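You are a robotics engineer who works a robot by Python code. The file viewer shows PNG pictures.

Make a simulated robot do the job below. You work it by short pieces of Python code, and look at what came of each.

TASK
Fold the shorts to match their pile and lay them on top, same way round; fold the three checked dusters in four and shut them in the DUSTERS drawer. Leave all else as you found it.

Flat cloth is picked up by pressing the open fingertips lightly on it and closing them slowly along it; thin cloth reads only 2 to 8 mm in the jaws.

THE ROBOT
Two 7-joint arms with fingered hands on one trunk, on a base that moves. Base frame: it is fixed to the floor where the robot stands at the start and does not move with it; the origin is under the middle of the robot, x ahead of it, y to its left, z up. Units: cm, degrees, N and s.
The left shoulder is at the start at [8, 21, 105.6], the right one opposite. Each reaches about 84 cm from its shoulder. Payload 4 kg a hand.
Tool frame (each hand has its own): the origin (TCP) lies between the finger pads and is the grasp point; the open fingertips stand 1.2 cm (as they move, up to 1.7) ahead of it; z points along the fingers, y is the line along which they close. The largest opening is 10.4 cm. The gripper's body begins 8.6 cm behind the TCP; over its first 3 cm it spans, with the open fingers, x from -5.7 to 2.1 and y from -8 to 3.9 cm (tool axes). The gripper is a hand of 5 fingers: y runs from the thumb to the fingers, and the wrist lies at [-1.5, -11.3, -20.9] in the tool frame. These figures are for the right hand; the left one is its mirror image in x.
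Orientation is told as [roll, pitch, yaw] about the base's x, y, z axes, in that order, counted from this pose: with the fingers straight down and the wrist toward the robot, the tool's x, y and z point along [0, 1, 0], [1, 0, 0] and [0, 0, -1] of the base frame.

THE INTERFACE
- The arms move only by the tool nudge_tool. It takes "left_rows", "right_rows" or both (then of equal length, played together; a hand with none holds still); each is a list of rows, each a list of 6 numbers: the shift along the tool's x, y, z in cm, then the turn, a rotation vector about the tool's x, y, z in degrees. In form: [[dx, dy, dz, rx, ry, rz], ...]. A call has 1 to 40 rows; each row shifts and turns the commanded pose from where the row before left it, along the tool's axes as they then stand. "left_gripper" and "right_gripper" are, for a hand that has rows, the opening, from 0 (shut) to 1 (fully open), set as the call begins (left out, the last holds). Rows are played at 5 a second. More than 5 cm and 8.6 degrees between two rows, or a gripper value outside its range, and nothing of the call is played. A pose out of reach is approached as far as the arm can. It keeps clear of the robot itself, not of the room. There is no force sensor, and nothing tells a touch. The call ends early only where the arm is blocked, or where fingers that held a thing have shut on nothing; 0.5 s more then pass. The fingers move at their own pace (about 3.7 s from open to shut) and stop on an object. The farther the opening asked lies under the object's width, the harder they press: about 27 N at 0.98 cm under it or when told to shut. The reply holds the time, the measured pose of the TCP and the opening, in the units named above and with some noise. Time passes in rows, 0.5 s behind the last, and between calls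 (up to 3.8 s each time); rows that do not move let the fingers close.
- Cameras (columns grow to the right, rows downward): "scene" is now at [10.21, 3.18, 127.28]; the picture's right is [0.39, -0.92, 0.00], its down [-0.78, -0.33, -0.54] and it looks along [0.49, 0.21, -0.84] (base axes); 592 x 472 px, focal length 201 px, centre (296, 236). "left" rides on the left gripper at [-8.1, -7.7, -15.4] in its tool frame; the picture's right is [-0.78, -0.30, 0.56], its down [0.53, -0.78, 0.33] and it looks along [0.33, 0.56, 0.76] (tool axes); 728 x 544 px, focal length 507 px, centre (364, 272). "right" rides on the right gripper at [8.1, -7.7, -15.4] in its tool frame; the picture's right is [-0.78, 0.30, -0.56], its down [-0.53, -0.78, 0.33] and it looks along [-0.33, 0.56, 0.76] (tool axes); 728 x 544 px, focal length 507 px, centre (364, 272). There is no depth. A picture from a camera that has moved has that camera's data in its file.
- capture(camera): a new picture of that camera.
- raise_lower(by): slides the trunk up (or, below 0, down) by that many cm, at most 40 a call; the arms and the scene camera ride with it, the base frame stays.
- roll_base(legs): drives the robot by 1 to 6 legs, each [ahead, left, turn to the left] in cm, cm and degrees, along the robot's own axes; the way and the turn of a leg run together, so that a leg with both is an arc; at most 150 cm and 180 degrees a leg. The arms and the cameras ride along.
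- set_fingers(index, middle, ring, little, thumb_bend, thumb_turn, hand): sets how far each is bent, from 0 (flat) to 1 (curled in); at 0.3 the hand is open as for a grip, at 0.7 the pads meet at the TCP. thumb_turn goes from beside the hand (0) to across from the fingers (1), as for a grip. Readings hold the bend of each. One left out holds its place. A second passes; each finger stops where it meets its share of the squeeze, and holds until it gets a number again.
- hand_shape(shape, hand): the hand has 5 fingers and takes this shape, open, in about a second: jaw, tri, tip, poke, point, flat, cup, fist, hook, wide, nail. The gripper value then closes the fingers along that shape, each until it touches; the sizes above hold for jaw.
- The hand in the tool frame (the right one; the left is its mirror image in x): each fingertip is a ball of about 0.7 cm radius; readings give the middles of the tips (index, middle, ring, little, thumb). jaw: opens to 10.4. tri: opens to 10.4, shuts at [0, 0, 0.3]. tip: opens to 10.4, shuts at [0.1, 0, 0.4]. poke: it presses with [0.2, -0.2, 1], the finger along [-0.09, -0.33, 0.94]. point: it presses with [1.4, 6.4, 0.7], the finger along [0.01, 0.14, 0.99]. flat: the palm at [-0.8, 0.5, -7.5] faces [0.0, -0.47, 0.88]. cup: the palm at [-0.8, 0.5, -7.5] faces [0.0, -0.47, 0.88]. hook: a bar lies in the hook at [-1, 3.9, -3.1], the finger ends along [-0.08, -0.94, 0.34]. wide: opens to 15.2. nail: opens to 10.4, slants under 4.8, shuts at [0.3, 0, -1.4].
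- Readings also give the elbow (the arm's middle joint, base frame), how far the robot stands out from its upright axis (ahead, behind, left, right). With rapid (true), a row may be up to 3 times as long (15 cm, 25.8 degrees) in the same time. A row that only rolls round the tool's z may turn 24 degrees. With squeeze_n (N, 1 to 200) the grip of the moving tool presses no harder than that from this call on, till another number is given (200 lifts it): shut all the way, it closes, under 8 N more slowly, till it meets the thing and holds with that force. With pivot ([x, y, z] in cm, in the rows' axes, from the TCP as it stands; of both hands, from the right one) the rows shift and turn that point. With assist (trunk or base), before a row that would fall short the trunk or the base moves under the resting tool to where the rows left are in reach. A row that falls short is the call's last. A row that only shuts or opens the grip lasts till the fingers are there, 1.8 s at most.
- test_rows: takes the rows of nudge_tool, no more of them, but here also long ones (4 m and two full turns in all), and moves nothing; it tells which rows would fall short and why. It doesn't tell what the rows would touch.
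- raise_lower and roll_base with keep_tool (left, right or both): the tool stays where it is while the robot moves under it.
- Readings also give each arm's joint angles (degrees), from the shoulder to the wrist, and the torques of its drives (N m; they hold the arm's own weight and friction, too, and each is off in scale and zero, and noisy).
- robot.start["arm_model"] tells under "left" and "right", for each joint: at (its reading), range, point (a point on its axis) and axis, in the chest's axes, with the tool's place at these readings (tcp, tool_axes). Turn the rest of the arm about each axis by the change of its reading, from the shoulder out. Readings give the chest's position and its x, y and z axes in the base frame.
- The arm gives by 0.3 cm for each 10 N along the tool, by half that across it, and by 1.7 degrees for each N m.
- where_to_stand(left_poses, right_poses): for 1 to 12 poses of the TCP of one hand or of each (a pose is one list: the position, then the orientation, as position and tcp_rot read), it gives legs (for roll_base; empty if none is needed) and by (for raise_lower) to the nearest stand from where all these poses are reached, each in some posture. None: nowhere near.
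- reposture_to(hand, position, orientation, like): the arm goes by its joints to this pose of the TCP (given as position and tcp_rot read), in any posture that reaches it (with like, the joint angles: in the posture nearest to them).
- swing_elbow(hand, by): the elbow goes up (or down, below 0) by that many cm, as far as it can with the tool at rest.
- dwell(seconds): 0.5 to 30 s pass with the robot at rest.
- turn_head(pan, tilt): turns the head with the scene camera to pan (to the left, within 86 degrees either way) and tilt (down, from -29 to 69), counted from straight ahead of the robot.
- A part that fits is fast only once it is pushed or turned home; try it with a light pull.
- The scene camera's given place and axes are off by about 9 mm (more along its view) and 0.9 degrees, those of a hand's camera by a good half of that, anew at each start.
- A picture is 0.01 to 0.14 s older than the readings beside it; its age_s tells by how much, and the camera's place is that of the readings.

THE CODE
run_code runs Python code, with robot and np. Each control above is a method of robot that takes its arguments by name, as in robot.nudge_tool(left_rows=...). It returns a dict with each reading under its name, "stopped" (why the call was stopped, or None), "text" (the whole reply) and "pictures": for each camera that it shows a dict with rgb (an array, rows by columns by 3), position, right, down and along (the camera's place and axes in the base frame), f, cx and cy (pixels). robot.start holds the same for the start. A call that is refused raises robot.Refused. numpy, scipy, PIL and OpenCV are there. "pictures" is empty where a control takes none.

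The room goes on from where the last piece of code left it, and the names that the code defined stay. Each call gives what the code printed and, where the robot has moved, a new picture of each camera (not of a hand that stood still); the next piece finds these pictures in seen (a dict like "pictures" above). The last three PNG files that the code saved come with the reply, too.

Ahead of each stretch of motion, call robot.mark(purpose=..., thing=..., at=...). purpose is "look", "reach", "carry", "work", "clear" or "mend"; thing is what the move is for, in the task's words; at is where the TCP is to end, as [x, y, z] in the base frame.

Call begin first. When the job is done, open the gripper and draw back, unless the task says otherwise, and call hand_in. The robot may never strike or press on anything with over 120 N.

Request:
begin()

```text
The code runs in /workdir/runs/start0.
t: 0.0
left_position: [31.49, 40.21, 79.41]
left_tcp_rot: [0.0, 0.0, 0.0]
left_grip_width: 10.37
left_shape: jaw
left_bend: [0.3, 0.3, 0.3, 0.3, 0.3, 0.97]
left_fingertips: [[-0.52, 5.83, 0.22], [1.09, 5.85, 0.37], [2.72, 5.99, -0.06], [4.26, 5.69, -1.84], [-0.04, -5.91, 0.13]]
left_joint angles: [95.6, 19.6, -40.3, 124.5, 44.2, -107.3, -28.3]
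left_joint torques: [0.37, 5.34, 1.41, 3.88, 0.42, 0.8, -0.02]
left_elbow: [5.9, 29.4, 76.8]
right_position: [42.72, 1.37, 83.33]
right_tcp_rot: [0.0, 0.1, 0.0]
right_grip_width: 10.37
right_shape: jaw
right_bend: [0.3, 0.3, 0.3, 0.3, 0.3, 0.97]
right_fingertips: [[0.57, 5.79, 0.23], [-1.05, 5.91, 0.35], [-2.85, 5.91, 0.01], [-4.34, 5.71, -1.83], [0.01, -5.91, 0.2]]
right_joint angles: [-77.3, 42.1, 45.3, 109.8, -46.8, -97.4, 6.5]
right_joint torques: [0.06, 10.08, -2.15, 3.1, -0.13, 0.86, 0.06]
right_elbow: [10.8, -2.1, 82.4]
trunk travel left (down, up): [-43.1, 40.9]
robot x, y, heading: [-0.16, -0.09, 0.3]
stands out: [50.0, 27.0, 46.0, 29.0]
chest position: [0.15, 0.14, 105.61]
chest axes: [[1.0, 0.0, -0.0014], [0.0, 1.0, -0.0014], [0.0014, 0.0014, 1.0]]
head pan, tilt: [23.1, 57.4]
at 0 s; pictures: scene, right, left
```

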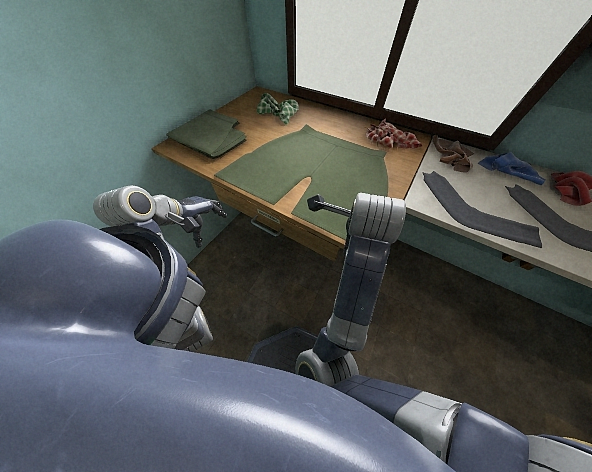

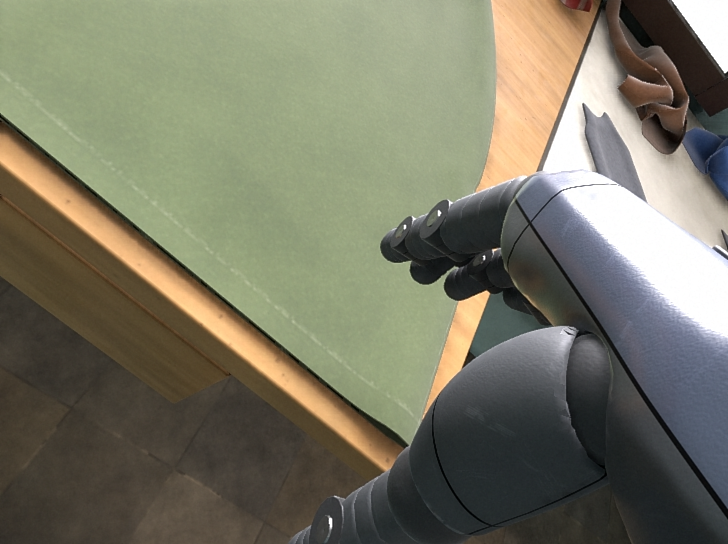

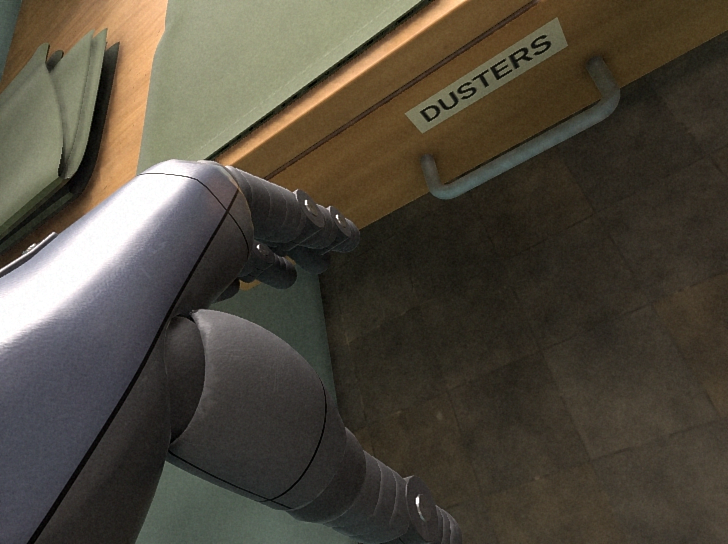

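```python
from PIL import Image
import cv2, json
S=robot.start
print(S.keys())
for k,p in S['pictures'].items():
    print(k,{a:b for a,b in p.items() if a!='rgb'})
print(S['arm_model'])
def up(p,box,s,name):
    im=Image.fromarray(p['rgb'] if isinstance(p,dict) else p).crop(box)
    im=im.resize((int(im.width*s),int(im.height*s)),Image.LANCZOS); im.save(name)
up(S['pictures']['scene'],(140,60,440,280),4.5,'a.png')
up(S['pictures']['scene'],(380,100,592,300),5,'b.png')
```

```text
dict_keys(['stopped', 'text', 't', 'left_position', 'left_tcp_rot', 'left_grip_width', 'left_shape', 'left_bend', 'left_fingertips', 'left_joint angles', 'left_joint torques', 'left_elbow', 'right_position', 'right_tcp_rot', 'right_grip_width', 'right_shape', 'right_bend', 'right_fingertips', 'right_joint angles', 'right_joint torques', 'right_elbow', 'trunk travel left (down, up)', 'robot x, y, heading', 'stands out', 'chest position', 'chest axes', 'head pan, tilt', 'pictures', 'arm_model'])
scene {'position': array([ 10.21,   3.18, 127.28]), 'right': array([ 3.928e-01, -9.196e-01,  7.000e-04]), 'down': array([-0.7754, -0.3316, -0.5374]), 'along': array([ 0.4945,  0.2106, -0.8433]), 'f': 200.6, 'cx': 296.0, 'cy': 236.0, 'age_s': 0.042}
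right {'position': array([35.03,  9.57, 98.76]), 'right': array([ 0.2977, -0.7754,  0.5569]), 'down': array([-0.7774, -0.5355, -0.33  ]), 'along': array([ 0.5541, -0.3347, -0.7621]), 'f': 506.7, 'cx': 364.0, 'cy': 272.0, 'age_s': 0.023}
left {'position': array([23.73, 32.1 , 94.86]), 'right': array([-0.2957, -0.7771, -0.5555]), 'down': array([-0.7774,  0.5337, -0.3327]), 'along': array([ 0.5551,  0.3335, -0.762 ]), 'f': 506.7, 'cx': 364.0, 'cy': 272.0, 'age_s': 0.043}
{'left': {'at': [95.61, 19.57, -40.32, 124.52, 44.19, -107.33, -28.31], 'range': [[-107.0, 107.0], [-66.0, 124.0], [-147.0, 147.0], [2.0, 147.0], [-164.0, 164.0], [-115.0, 115.0], [-172.0, 172.0]], 'point': [[7.84, 20.85, 7.05], [7.85, 20.86, 0.05], [7.57, 23.87, -8.43], [5.76, 29.34, -28.72], [9.87, 32.24, -20.3], [19.87, 41.44, -5.09], [24.09, 41.46, -10.67]], 'axis': [[-0.0014, -0.0014, 1.0], [0.9952, 0.0978, 0.0015], [0.0314, -0.3346, 0.9418], [0.8187, -0.5319, -0.2163], [-0.4902, -0.4512, -0.7457], [0.3785, -0.8809, 0.2842], [-0.6035, -0.0021, 0.7974]], 'slides': [False, False, False, False, False, False, False], 'tcp': [31.26, 39.99, -25.99], 'tool_axes': [[-0.0004, 1.0, 0.0023], [1.0, 0.0004, 0.0021], [0.0021, 0.0023, -1.0]]}, 'right': {'at': [-77.32, 42.06, 45.29, 109.84, -46.81, -97.4, 6.47], 'range': [[-107.0, 107.0], [-66.0, 124.0], [-147.0, 147.0], [2.0, 147.0], [-164.0, 164.0], [-115.0, 115.0], [-172.0, 172.0]], 'point': [[7.84, -21.15, 6.99], [7.85, -21.14, -0.01], [9.18, -15.25, -6.68], [10.68, -2.21, -23.2], [16.66, -2.63, -15.44], [31.13, -0.39, -1.23], [35.34, -0.38, -6.82]], 'axis': [[0.0014, 0.0014, -1.0], [0.9756, -0.2195, 0.0011], [0.1481, 0.6545, -0.7414], [0.5712, -0.6686, -0.4762], [0.7092, 0.1099, 0.6964], [0.0896, -0.9938, 0.0656], [0.6022, 0.0016, -0.7984]], 'slides': [False, False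, False, False, False, False, False], 'tcp': [42.48, 1.16, -22.14], 'tool_axes': [[0.0004, 1.0, 0.0023], [1.0, -0.0004, 0.0004], [0.0004, 0.0023, -1.0]]}}
at 0 s; pictures: a.png, b.png
```

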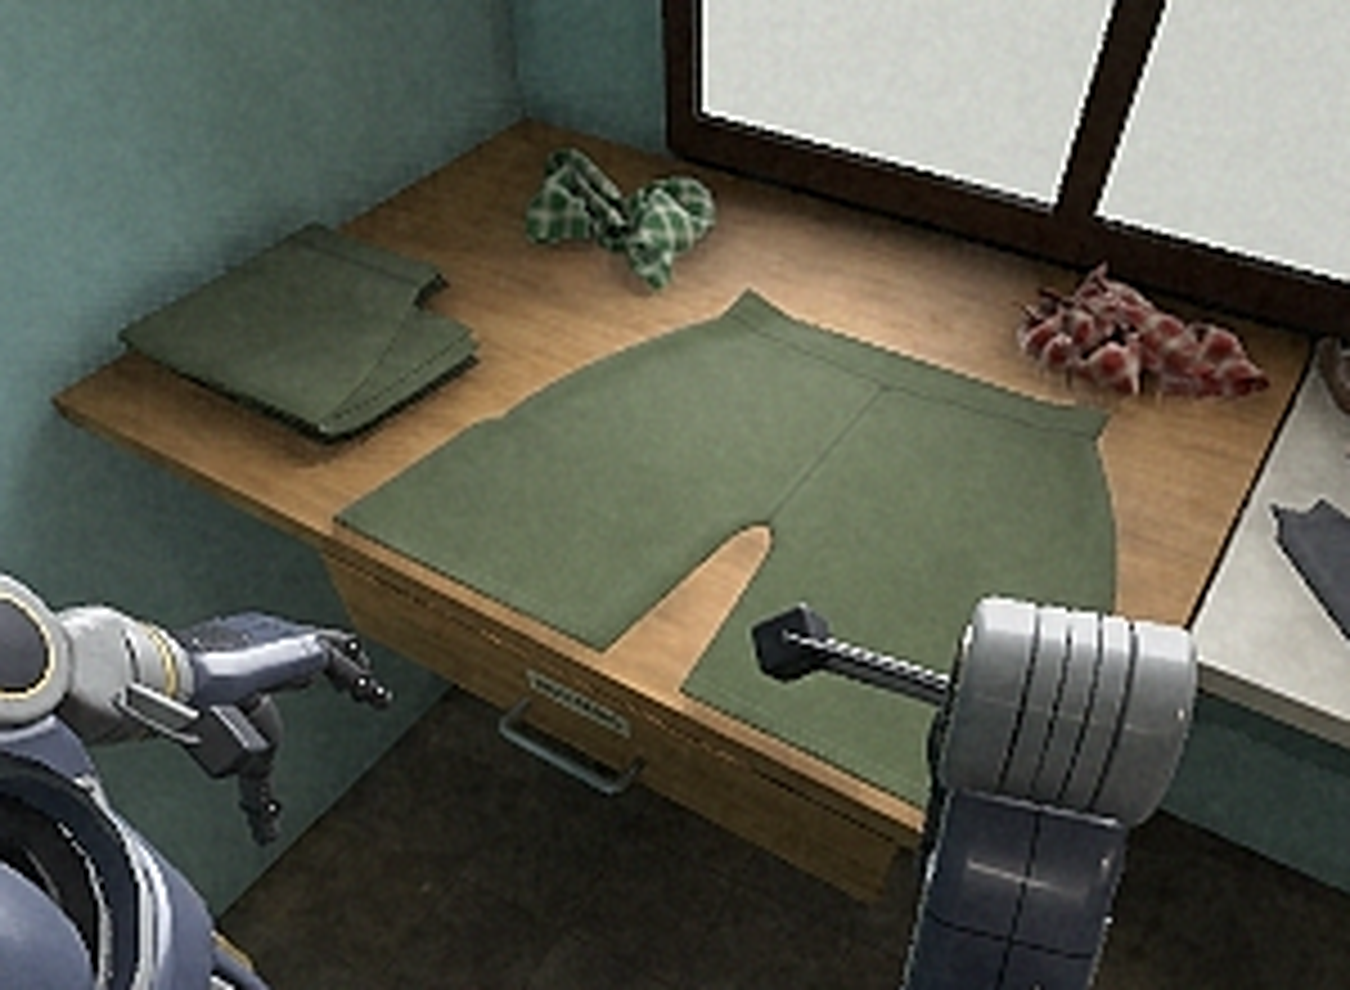

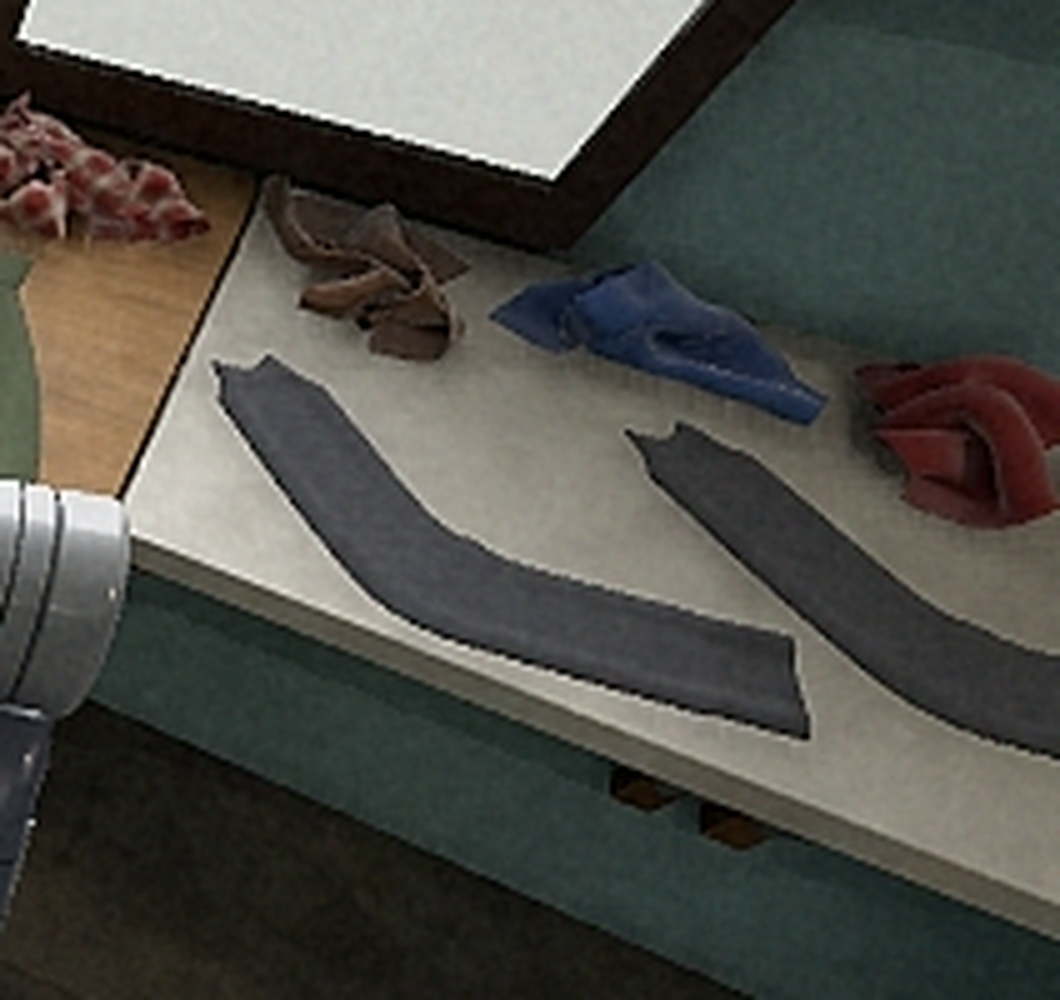

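```python
robot.mark(purpose="look",thing="third checked duster",at=[42.7,1.4,83.3])
r=robot.turn_head(pan=-40,tilt=42)
print(r['text'])
H1=r['pictures']['scene']
up(H1,(0,0,592,472),2.5,'a.png')
```

```text
t: 1.7
left_position: [31.48, 40.25, 79.42]
left_tcp_rot: [-0.1, 0.1, 0.0]
left_grip_width: 10.37
left_shape: jaw
left_bend: [0.3, 0.3, 0.3, 0.3, 0.3, 0.97]
left_fingertips: [[-0.52, 5.83, 0.22], [1.09, 5.85, 0.37], [2.72, 5.99, -0.06], [4.26, 5.69, -1.84], [-0.04, -5.91, 0.13]]
left_joint angles: [95.6, 19.7, -40.3, 124.4, 44.3, -107.4, -28.2]
left_joint torques: [0.28, 5.35, 1.34, 3.99, 0.41, 0.79, 0.0]
left_elbow: [5.9, 29.5, 76.9]
right_position: [42.74, 1.36, 83.31]
right_tcp_rot: [-0.1, 0.2, 0.0]
right_grip_width: 10.37
right_shape: jaw
right_bend: [0.3, 0.3, 0.3, 0.3, 0.3, 0.97]
right_fingertips: [[0.57, 5.79, 0.23], [-1.05, 5.91, 0.35], [-2.85, 5.91, 0.01], [-4.34, 5.71, -1.83], [0.01, -5.91, 0.2]]
right_joint angles: [-77.2, 42.1, 45.3, 109.7, -46.8, -97.4, 6.4]
right_joint torques: [-0.01, 10.12, -2.14, 3.13, -0.14, 0.84, 0.06]
right_elbow: [10.8, -2.1, 82.4]
trunk travel left (down, up): [-43.1, 40.9]
robot x, y, heading: [-0.16, -0.09, 0.3]
stands out: [50.0, 27.0, 47.0, 29.0]
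chest position: [0.15, 0.14, 105.61]
chest axes: [[1.0, 0.0, -0.0014], [0.0, 1.0, -0.0013], [0.0014, 0.0013, 1.0]]
head pan, tilt: [-39.9, 42.0]
Traceback (most recent call last):
  File "code2", line 5, in <module>
    H1=r['pictures']['scene']
       ~~~~~~~~~~~~~^^^^^^^^^
KeyError: 'scene'
at 2 s; pictures: scene
```

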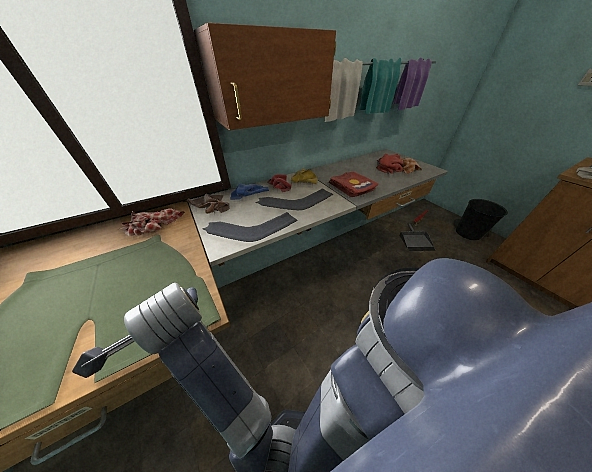

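```python
H1=seen['scene']
print({a:b for a,b in H1.items() if a!='rgb'})
def avgcap(cam,n=6):
    ps=[robot.capture(camera=cam)['pictures'][cam] for i in range(n)]
    p=dict(ps[-1]); p['rgb']=np.mean([q['rgb'].astype(float) for q in ps],0).round().astype(np.uint8); return p
H1=avgcap('scene')
up(H1,(310,130,460,260),8,'a.png')
up(H1,(180,150,350,270),7,'b.png')
```

```text
{'position': array([ 10.32,  -5.8 , 129.58]), 'right': array([-0.6416, -0.767 ,  0.0019]), 'down': array([-0.5143,  0.4283, -0.743 ]), 'along': array([ 0.5691, -0.4777, -0.6693]), 'f': 200.6, 'cx': 296.0, 'cy': 236.0, 'age_s': 0.034}
at 2 s; pictures: a.png, b.png
```

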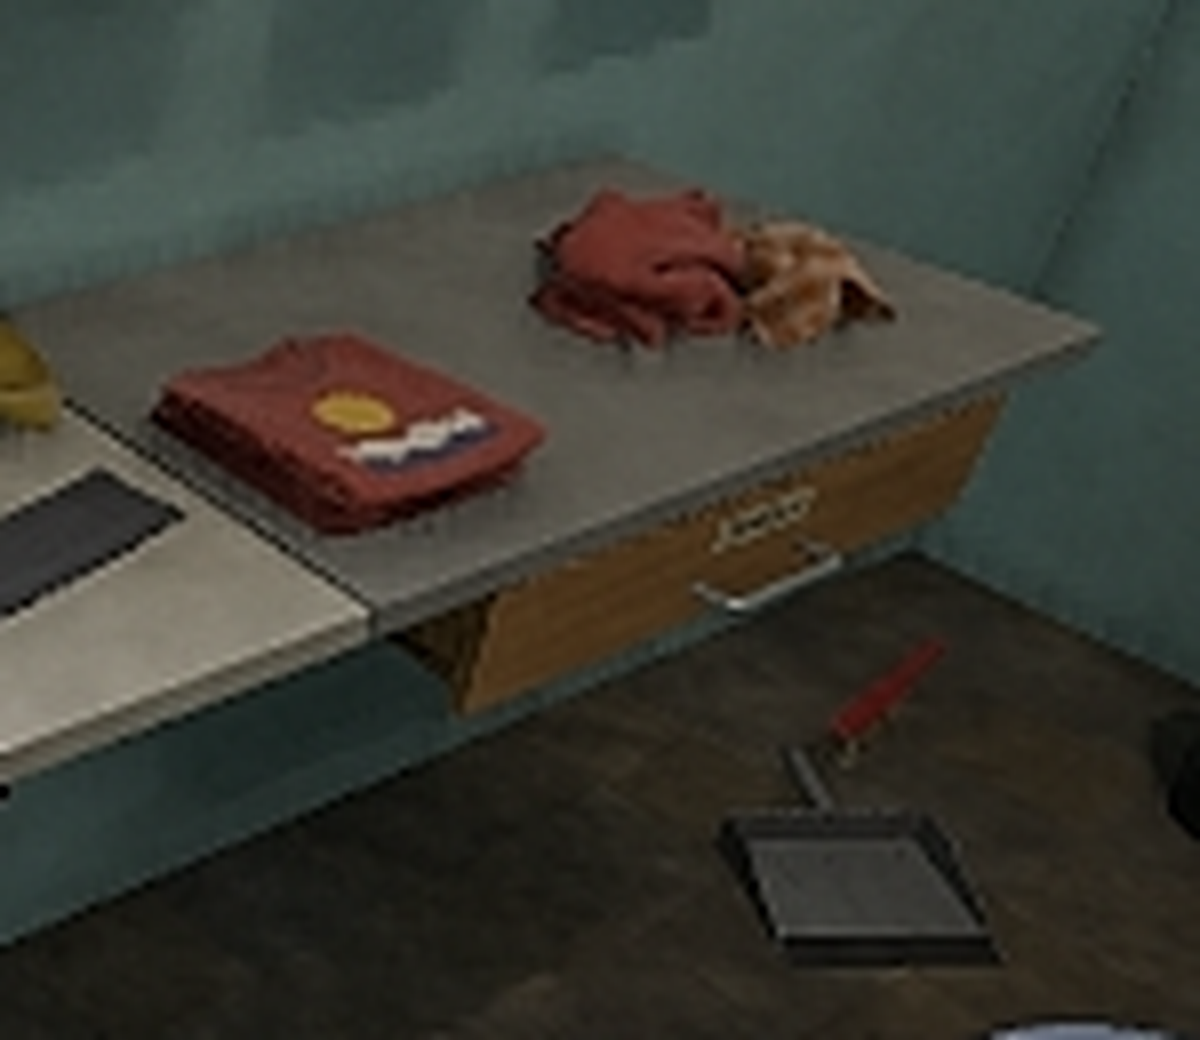

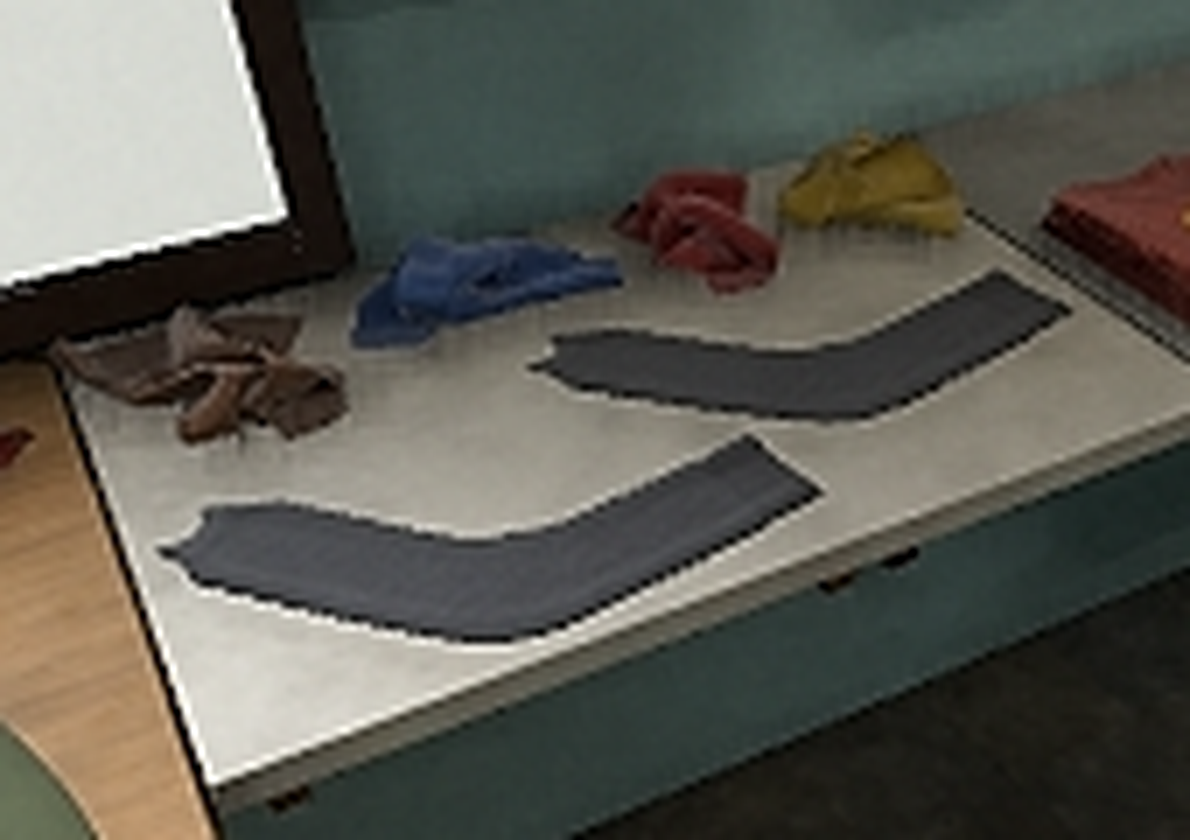

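```python
from scipy.spatial.transform import Rotation as Rot
np.set_printoptions(precision=2,suppress=True,linewidth=150)
def ray(p,u,v):
    d=np.array(p['along'])+np.array(p['right'])*(u-p['cx'])/p['f']+np.array(p['down'])*(v-p['cy'])/p['f']
    return np.array(p['position'],float),d/np.linalg.norm(d)
def onz(p,u,v,z):
    o,d=ray(p,u,v); return o+d*(z-o[2])/d[2]
def proj(p,X):
    X=np.asarray(X,float)-p['position']; w=X@p['along']
    return np.stack([p['cx']+p['f']*(X@p['right'])/w,p['cy']+p['f']*(X@p['down'])/w],-1)
def tri(*obs):
    A=np.zeros((3,3));b=np.zeros(3)
    rs=[ray(*o) for o in obs]
    for o,d in rs:
        M=np.eye(3)-np.outer(d,d);A+=M;b+=M@o
    X=np.linalg.solve(A,b)
    return X,[round(float(np.linalg.norm(np.cross(X-o,d))),2) for o,d in rs]
def ortho(p,z,xr,yr,s=10,name=None,grid=10):
    # picture: up = +x, left = +y
    xs=np.arange(xr[1],xr[0],-1/s); ys=np.arange(yr[1],yr[0],-1/s)
    X,Y=np.meshgrid(xs,ys,indexing='ij')
    P=np.stack([X,Y,np.full_like(X,z)],-1)
    uv=proj(p,P).astype(np.float32)
    w=(P-p['position'])@p['along']; uv[w<=0]=-10
    im=cv2.remap(p['rgb'],uv[...,0]-.5,uv[...,1]-.5,cv2.INTER_CUBIC)
    if grid:
        ov=im.copy()
        for x in range(int(np.ceil(xr[0]/grid)*grid),int(xr[1])+1,grid):
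            r=int(round((xr[1]-x)*s)); cv2.line(ov,(0,r),(im.shape[1],r),(255,255,0),1)
        for y in range(int(np.ceil(yr[0]/grid)*grid),int(yr[1])+1,grid):
            c=int(round((yr[1]-y)*s)); cv2.line(ov,(c,0),(c,im.shape[0]),(255,255,0),1)
        im=cv2.addWeighted(ov,.35,im,.65,0)
        for x in range(int(np.ceil(xr[0]/grid)*grid),int(xr[1])+1,grid):
            r=int(round((xr[1]-x)*s)); cv2.putText(im,str(x),(2,r-2),0,.5,(255,255,0),1)
        for y in range(int(np.ceil(yr[0]/grid)*grid),int(yr[1])+1,grid):
            c=int(round((yr[1]-y)*s)); cv2.putText(im,str(y),(c+2,14),0,.5,(255,255,0),1)
    if name: Image.fromarray(im).save(name)
    return im
P0=S['pictures']['scene'];L0=S['pictures']['left'];R0=S['pictures']['right']
up(L0,(0,0,728,330),2,'a.png')
up(H1,(0,200,260,472),4.5,'b.png')
up(R0,(300,0,728,544),2,'c.png')
```

```text
at 2 s; pictures: a.png, b.png, c.png
```

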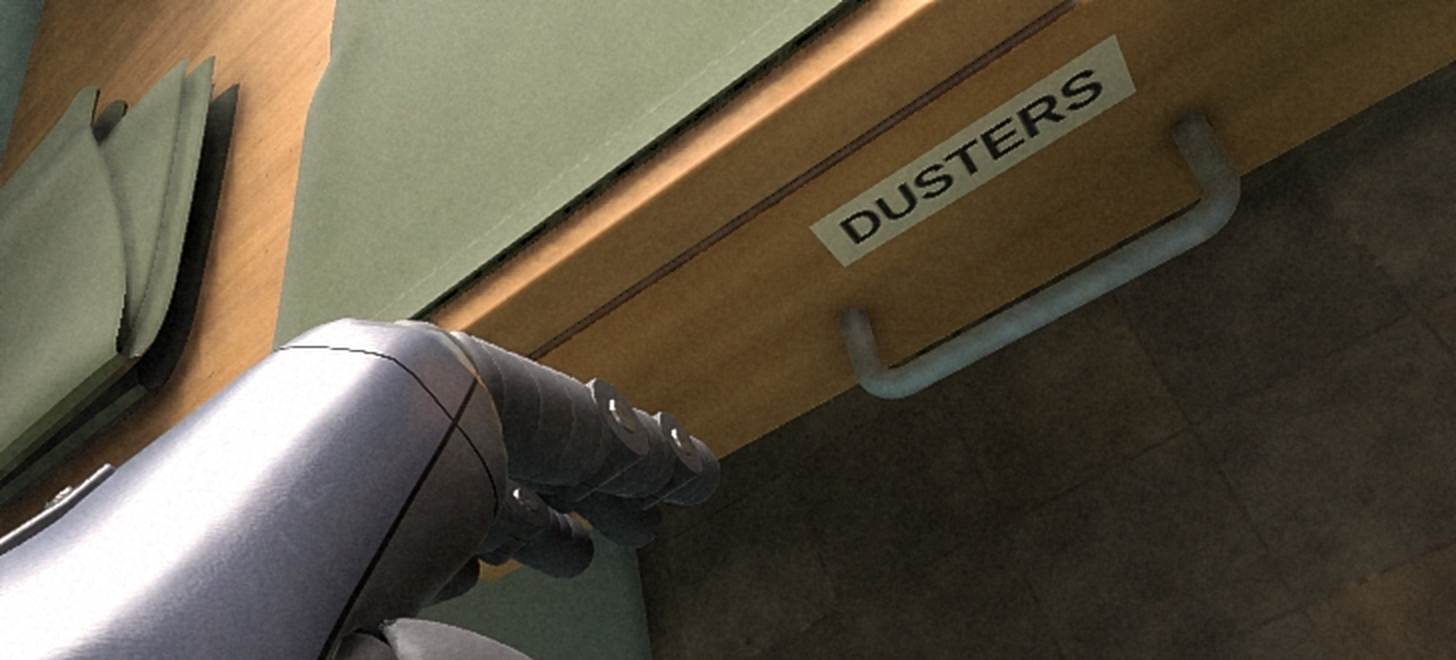

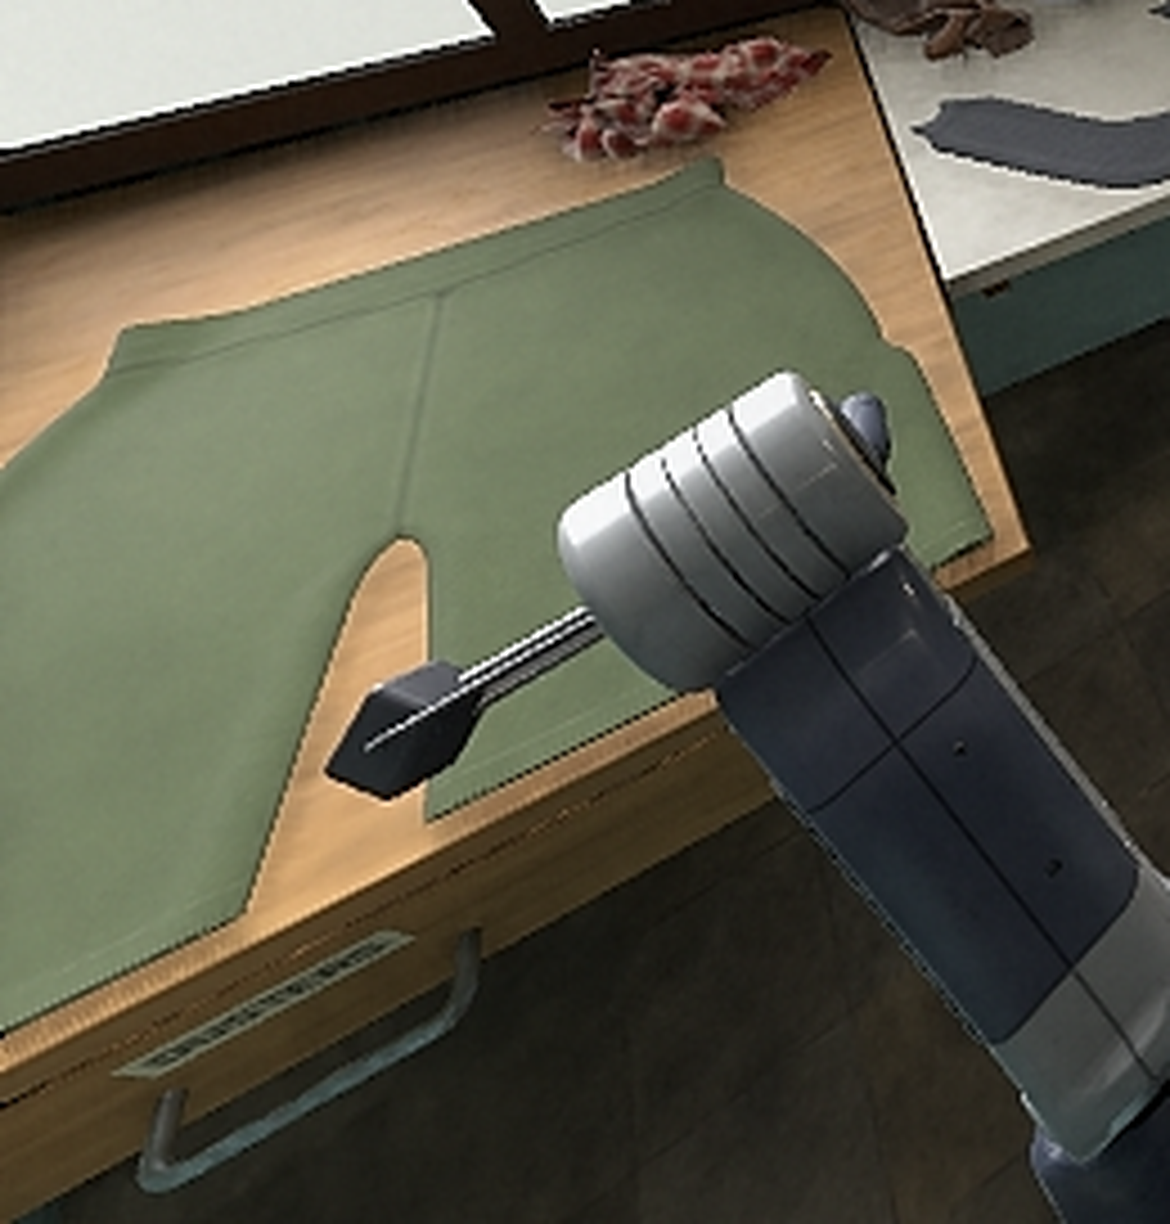

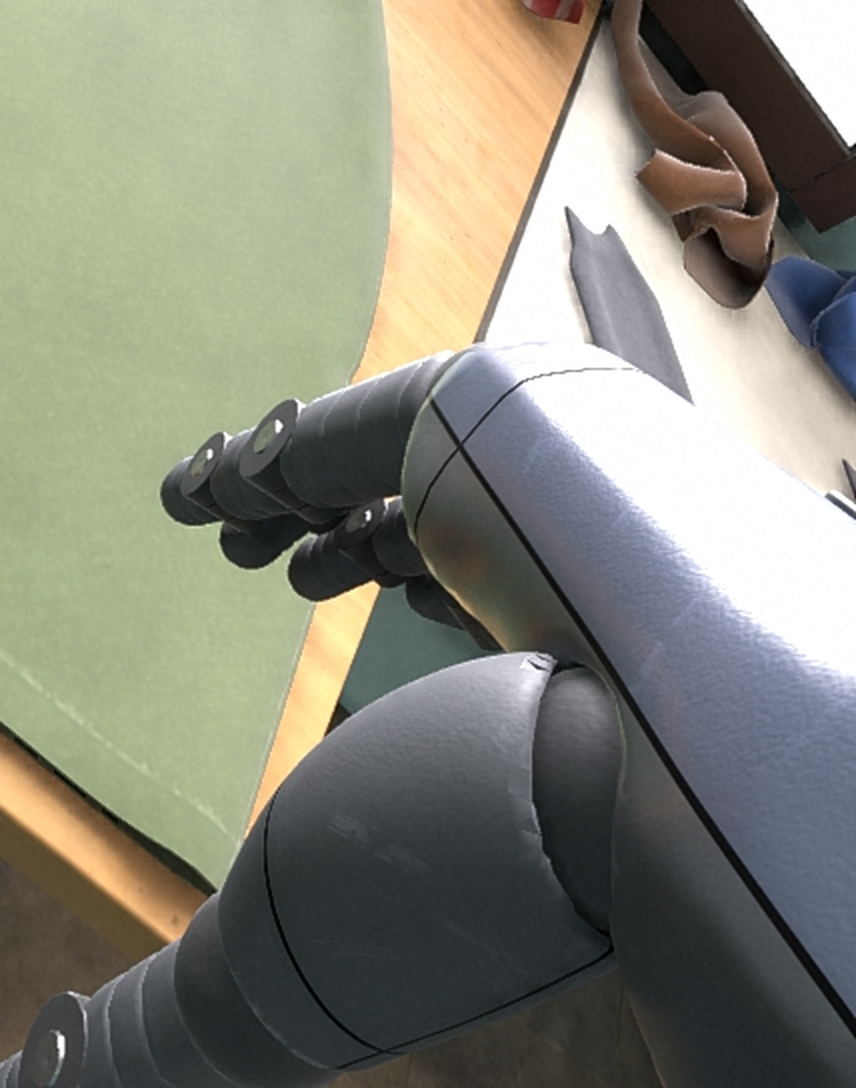

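```python
print('sock',tri((P0,422.4,172.4),(R0,583,103.5),(H1,202.9,228.9)))
print('label TL',tri((L0,405,114),(H1,25.1,438.4),(P0,140+527/4.5,60+670/4.5)))
print('label TR',tri((L0,557.5,17.5),(H1,87.8,406.7),(P0,140+625/4.5,60+716/4.5)))
print('post L',tri((L0,427,158),(H1,174/4.5,200+1095/4.5),(P0,140+526/4.5,60+703/4.5)))
print('post R',tri((L0,595,63),(H1,470/4.5,200+935/4.5),(P0,140+640/4.5,60+762/4.5)))
print('bend L',tri((L0,441,192),(H1,155/4.5,200+1175/4.5),(P0,140+505/4.5,60+730/4.5)))
print('bend R',tri((L0,612,100),(H1,458/4.5,200+1005/4.5),(P0,140+615/4.5,60+787/4.5)))
print('short corner R',tri((R0,300+215/2,890/2),(H1,992/4.5,200+540/4.5)))
print('waist L',tri((P0,140+749/4.5,60+288/4.5),(H1,122/4.5,200+327/4.5)))
print('crotch',tri((P0,140+760/4.5,60+524/4.5),(H1,405/4.5,200+538/4.5)))
```

```text
sock (array([ 84.44, -16.76,  76.55]), [0.19, 0.66, 0.84])
label TL (array([48.34, 35.02, 71.5 ]), [0.86, 0.5, 0.42])
label TR (array([46.85, 25.26, 71.47]), [0.76, 0.91, 0.15])
post L (array([48.42, 35.95, 66.75]), [0.89, 0.49, 0.42])
post R (array([46.56, 24.27, 66.75]), [0.72, 0.53, 0.23])
bend L (array([45.45, 36.38, 66.47]), [0.79, 0.35, 0.49])
bend R (array([43.61, 25.04, 66.65]), [0.65, 0.5, 0.17])
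short corner R (array([43.38, -6.42, 75.79]), [0.37, 0.37])
waist L (array([96.8 , 34.94, 77.46]), [0.18, 0.18])
crotch (array([70.86, 23.36, 71.5 ]), [0.37, 0.37])
at 2 s; pictures: none, as the robot has not moved
```

```python
ZT=76
ortho(P0,ZT,(30,125),(-30,105),9,'a.png')
ortho(H1,ZT,(10,125),(-220,40),5,'b.png',grid=20)
a=ortho(L0,ZT,(30,125),(-30,105),9); b=ortho(R0,ZT,(30,125),(-30,105),9)
Image.fromarray(np.maximum(a,b)).save('c.png')
```

```text
at 2 s; pictures: a.png, b.png, c.png
```

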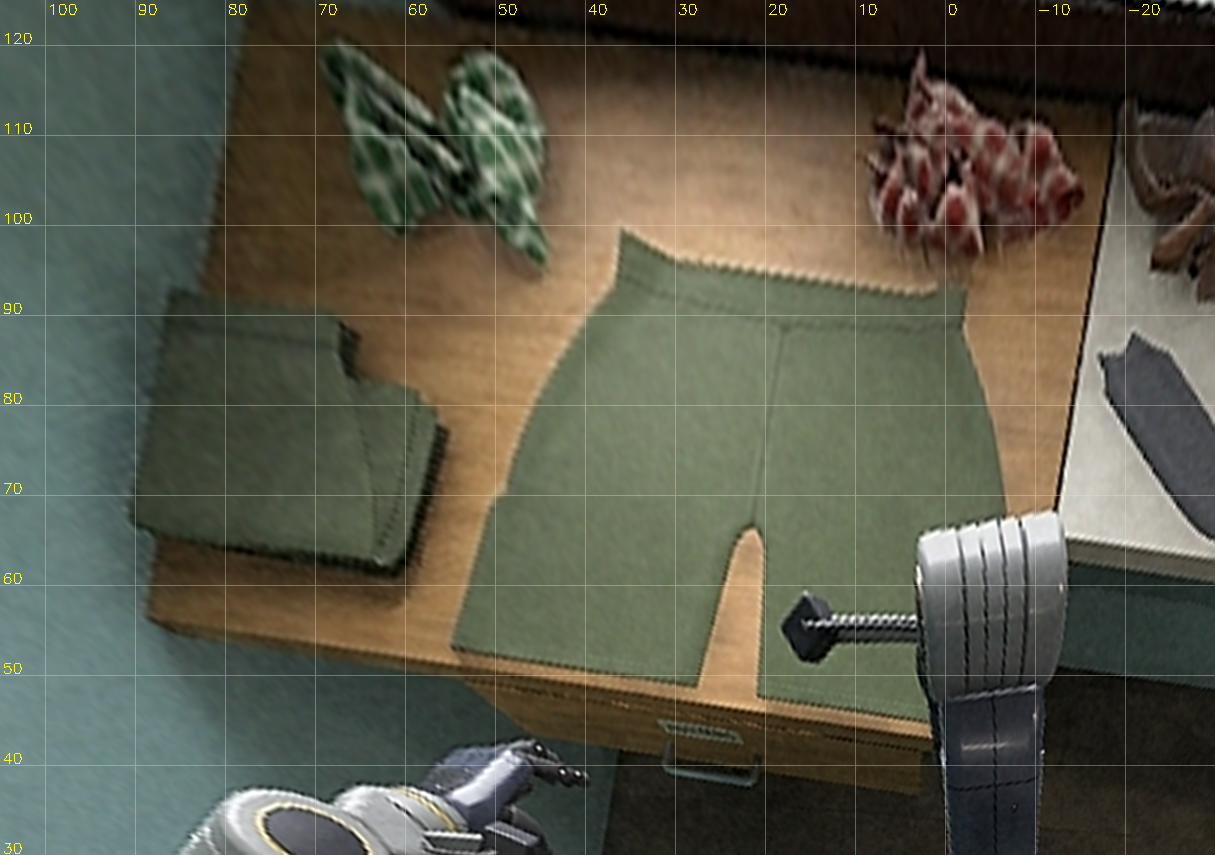

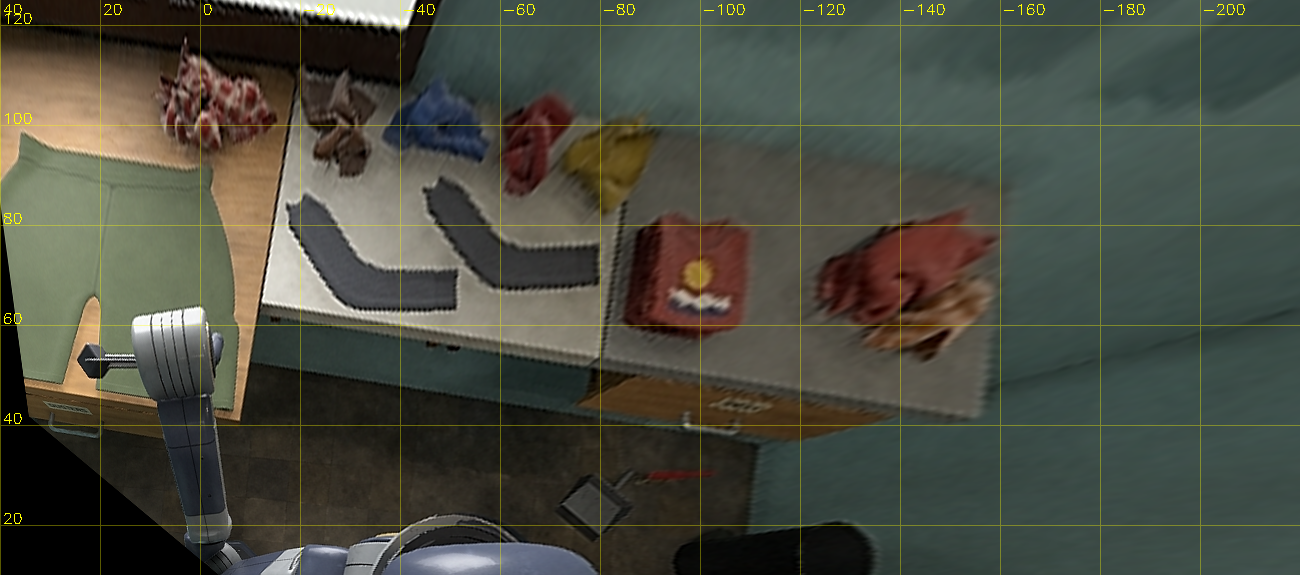

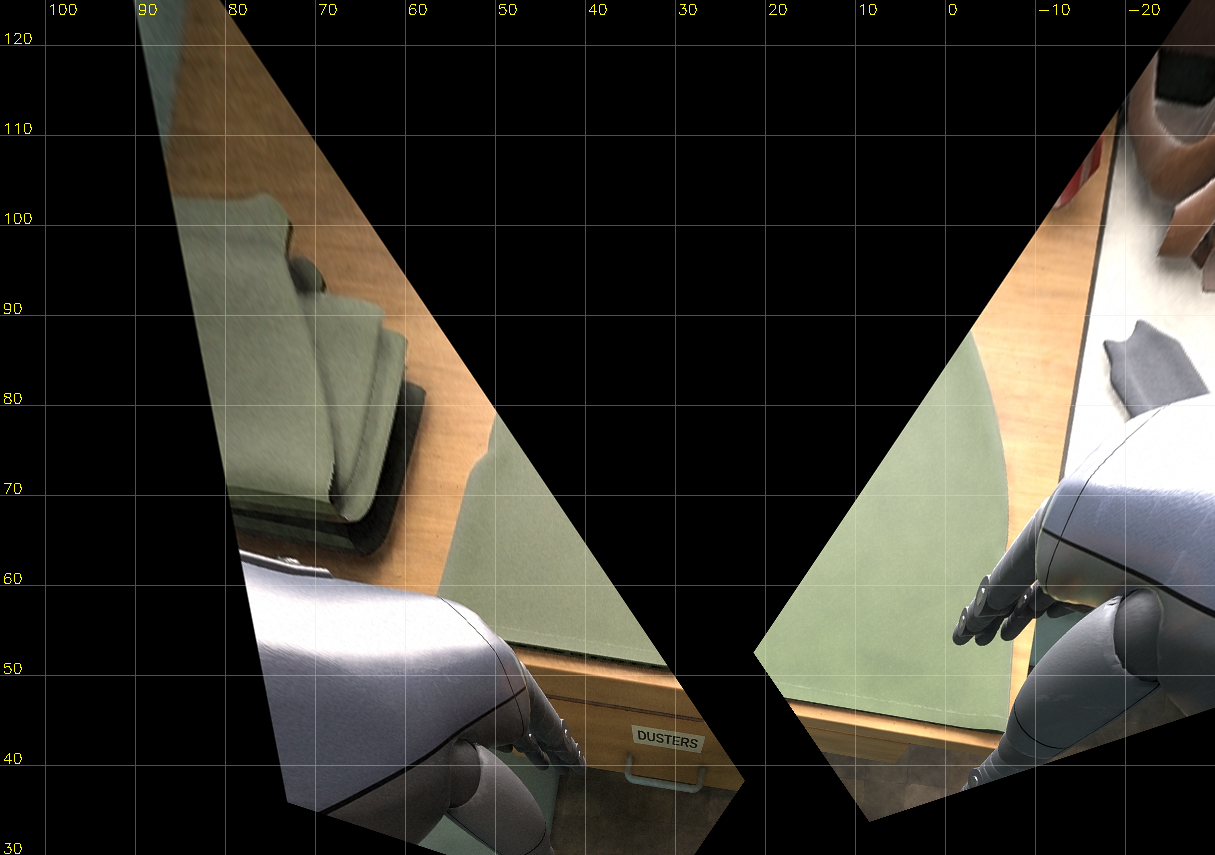

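```python
AM=S['arm_model']
B0=np.array([[0,1,0],[1,0,0],[0,0,-1.]]).T   # columns: tool x,y,z
def RPY(rpy): return Rot.from_euler('xyz',rpy,degrees=True).as_matrix()@B0
def toRPY(R): return Rot.from_matrix(R@B0.T).as_euler('xyz',degrees=True)
def fk(h,q):
    m=AM[h]; R=np.eye(3); t=np.zeros(3); pts=[];axs=[]
    for i in range(7):
        p=np.array(m['point'][i]); a=np.array(m['axis'][i]); a=a/np.linalg.norm(a)
        pts.append(R@p+t); axs.append(R@a)
        Ri=Rot.from_rotvec(a*np.radians(q[i]-m['at'][i])).as_matrix()
        t=R@(p-Ri@p)+t; R=R@Ri
    return R@np.array(m['tcp'])+t, R@np.array(m['tool_axes']).T, np.array(pts), np.array(axs)
for h in ('left','right'):
    p,R,pts,axs=fk(h,AM[h]['at']); print(p,pts, np.linalg.norm(pts[3]-pts[1]),np.linalg.norm(pts[5]-pts[3]))
    p,R,pts,axs=fk(h,[0,0,0,2,0,0,0]); print('zero',p,pts,axs)
print([m for m in dir(robot) if not m.startswith('_')])
up(P0,(155,100,255,165),12,'a.png')
up(L0,(0,0,160,270),4,'b.png')
```

```text
[ 31.26  39.99 -25.99] [[  7.84  20.85   7.05]
 [  7.85  20.86   0.05]
 [  7.57  23.87  -8.43]
 [  5.76  29.34 -28.72]
 [  9.87  32.24 -20.3 ]
 [ 19.87  41.44  -5.09]
 [ 24.09  41.46 -10.67]] 30.066449740533052 30.064580489339942
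zero [  6.3   19.47 -83.51] [[  7.84  20.85   7.05]
 [  7.85  20.86   0.05]
 [  7.86  20.87  -8.95]
 [  5.88  20.9  -29.95]
 [  8.23  20.91 -39.48]
 [  8.97  20.94 -59.86]
 [  9.23  20.95 -66.85]] [[-0.   -0.    1.  ]
 [ 0.   -1.   -0.  ]
 [-0.   -0.    1.  ]
 [ 0.   -1.   -0.  ]
 [-0.04 -0.    1.  ]
 [ 0.   -1.   -0.  ]
 [-0.04 -0.    1.  ]]
[ 42.48   1.16 -22.14] [[  7.84 -21.15   6.99]
 [  7.85 -21.14  -0.01]
 [  9.18 -15.25  -6.68]
 [ 10.68  -2.21 -23.2 ]
 [ 16.66  -2.63 -15.44]
 [ 31.13  -0.39  -1.23]
 [ 35.34  -0.38  -6.82]] 30.06875288401566 30.069848686017693
zero [  6.3  -19.52 -83.57] [[  7.84 -21.15   6.99]
 [  7.85 -21.14  -0.01]
 [  7.86 -21.13  -9.01]
 [  5.89 -21.1  -30.01]
 [  8.24 -21.09 -39.53]
 [  8.98 -21.06 -59.93]
 [  9.23 -21.05 -66.92]] [[ 0.    0.   -1.  ]
 [ 0.   -1.   -0.  ]
 [ 0.    0.   -1.  ]
 [-0.   -1.   -0.  ]
 [ 0.04  0.   -1.  ]
 [ 0.   -1.   -0.  ]
 [ 0.04  0.   -1.  ]]
['Refused', 'start']
at 2 s; pictures: a.png, b.png
```

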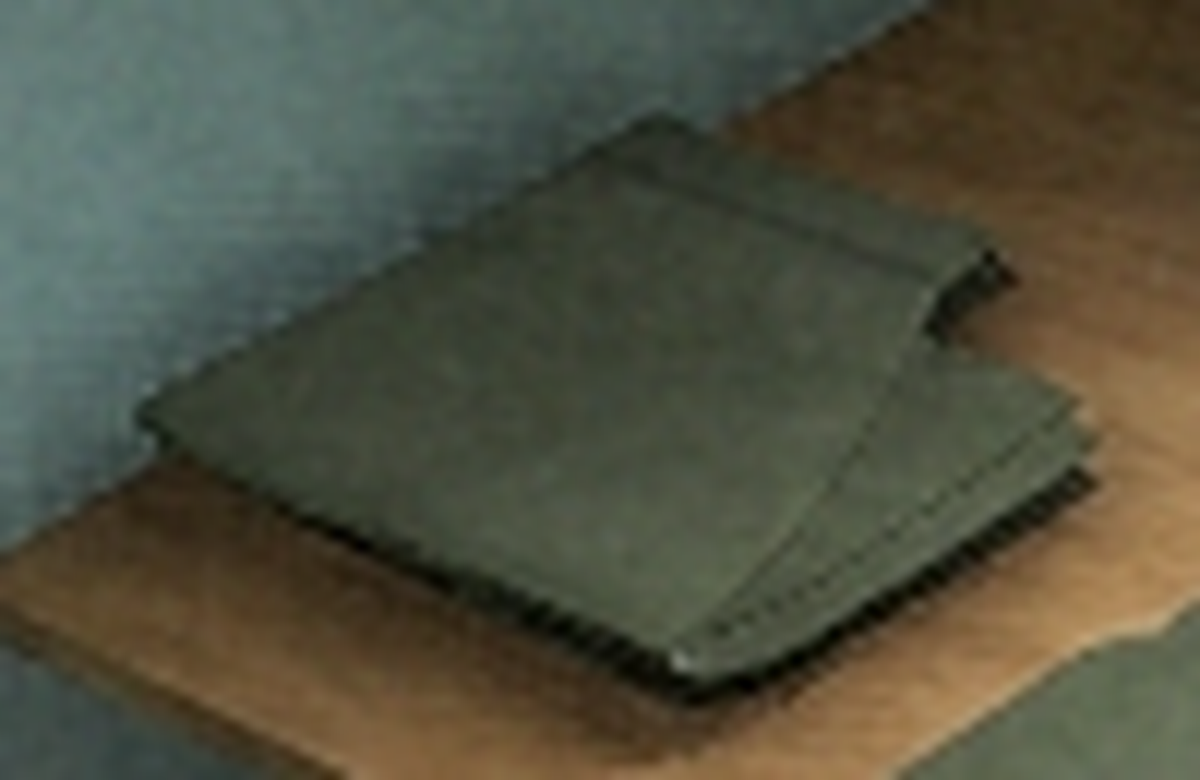

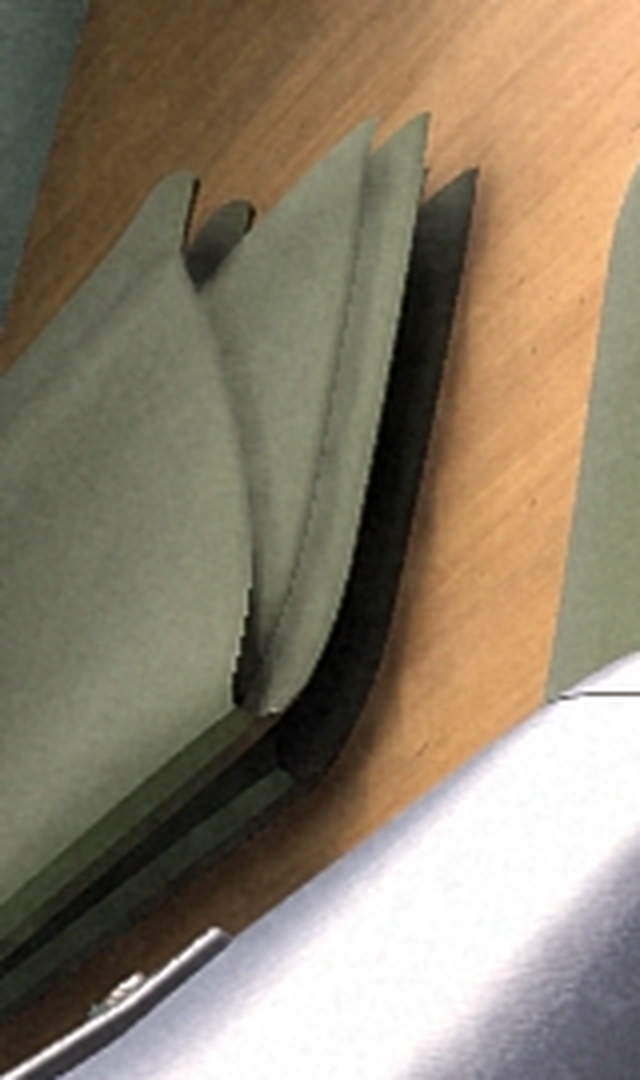

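```python
TH=-8.5; TO=np.array([47.0,23.6,0]); RT=Rot.from_euler('z',TH,degrees=True).as_matrix()
def b2t(p): return RT.T@(np.asarray(p,float)-TO)
def t2b(p): return RT@np.asarray(p,float)+TO
def picT(p):
    q=dict(p); q['position']=b2t(p['position'])
    for k in('right','down','along'): q[k]=RT.T@np.array(p[k])
    return q
P0t,H1t,L0t,R0t=map(picT,(P0,H1,L0,R0))
for n,a,b in [('waistR',(237.9,120.4),(48.7,43.7)),('hem1',(245.4,133.3),(95,29.3)),('hem2',(246.7,136.7),(107.3,27.8)),('bottom',(246.7,140.4),(119.3,41.8)),('nearR',(211.3,154.2),(58.8,175))]:
    print(n,tri((P0t,*a),(L0t,*b)))
ortho(P0t,76.3,(-15,80),(-45,75),10,'a.png')
def ori(yaw=0,pitch=0,roll=0):
    # yaw about z; pitch>0: fingers lean toward tool y (forward); roll>0: fingers lean toward tool x (left)
    return Rot.from_euler('z',yaw,degrees=True).as_matrix()@Rot.from_euler('y',-pitch,degrees=True).as_matrix()@Rot.from_euler('x',roll,degrees=True).as_matrix()@B0
print(ori(0,30)[:,2],ori(0,0,30)[:,2])
from scipy.optimize import least_squares
def ik(h,p,R,base,zs,q0=None):
    Rb=Rot.from_euler('z',base[2],degrees=True).as_matrix(); c=np.array([base[0],base[1],zs])
    pc=Rb.T@(np.array(p)-c); Rc=Rb.T@R
    rg=np.array(AM[h]['range']); q0=np.array(AM[h]['at'] if q0 is None else q0,float)
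    def f(q):
        pp,RR,pts,_=fk(h,q)
        return np.r_[pp-pc,20*Rot.from_matrix(RR@Rc.T).as_rotvec(),0.002*(q-q0)]
    s=least_squares(f,np.clip(q0,rg[:,0]+4,rg[:,1]-4),bounds=(rg[:,0]+3,rg[:,1]-3))
    pp,RR,pts,_=fk(h,s.x)
    return s.x,np.linalg.norm(s.fun[:6]),pts@Rb.T+c
for base in [(-24,18,-15),(-22,20,-20)]:
  for h,p,R in [('left',(48,16,77),ori(-70)),('right',(4,27,77),ori(80))]:
    q,e,pts=ik(h,p,R,base,116); print(base,h,q.round(),round(e,2),'elbow',pts[3],'wrist',pts[5])
for base in [(-24,-17,-15),(-22,-20,-20)]:
  for h,p,R in [('left',(48,-17,78),ori(-70,-20)),('right',(4,-27,78),ori(80,30))]:
    q,e,pts=ik(h,p,R,base,116); print(base,h,q.round(),round(e,2),'elbow',pts[3],'wrist',pts[5])
```

```text
waistR (array([30.89, 44.99, 79.78]), [0.61, 0.61])
hem1 (array([25.52, 36.47, 79.21]), [0.66, 0.66])
hem2 (array([24.1 , 34.63, 79.02]), [0.64, 0.64])
bottom (array([23.74, 34.8 , 77.56]), [0.71, 0.71])
nearR (array([ 6.49, 37.11, 80.18]), [0.59, 0.59])
[ 0.5   0.   -0.87] [ 0.    0.5  -0.87]
(-24, 18, -15) left [  7.  70. -25.   5.  62. -59. -75.] 0.2 elbow [ 16.43  33.18 104.14] wrist [45.23 27.18 97.95]
(-24, 18, -15) right [-88.  16.  42.  96.  17. -84. -48.] 0.0 elbow [-21.16   2.52  86.75] wrist [ 3.52 15.57 97.92]
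(-22, 20, -20) left [ 19.  59. -34.  30.  61. -64. -61.] 0.01 elbow [17.28 37.41 99.01] wrist [45.53 27.17 97.92]
(-22, 20, -20) right [-90.  13.  40.  99.  20. -85. -49.] 0.0 elbow [-21.21   2.89  86.43] wrist [ 3.52 15.57 97.92]
(-24, -17, -15) left [  3.  74. -37.   5.  51. -65. -59.] 1.9 elbow [ 17.02  -3.68 106.31] wrist [ 45.37 -12.59 101.74]
(-24, -17, -15) right [-50.  -8.  48.  99.  73. -93. -87.] 0.0 elbow [-27.27 -41.48  86.48] wrist [  1.97 -47.24  90.44]
(-22, -20, -20) left [ 16.  68. -39.  20.  50. -74. -57.] 0.01 elbow [ 19.75  -3.65 103.33] wrist [ 48.2  -13.19 101.54]
(-22, -20, -20) right [-56.  -9.  41. 101.  73. -86. -85.] 0.0 elbow [-27.79 -45.25  86.64] wrist [  1.97 -47.23  90.45]
at 2 s; pictures: a.png
```

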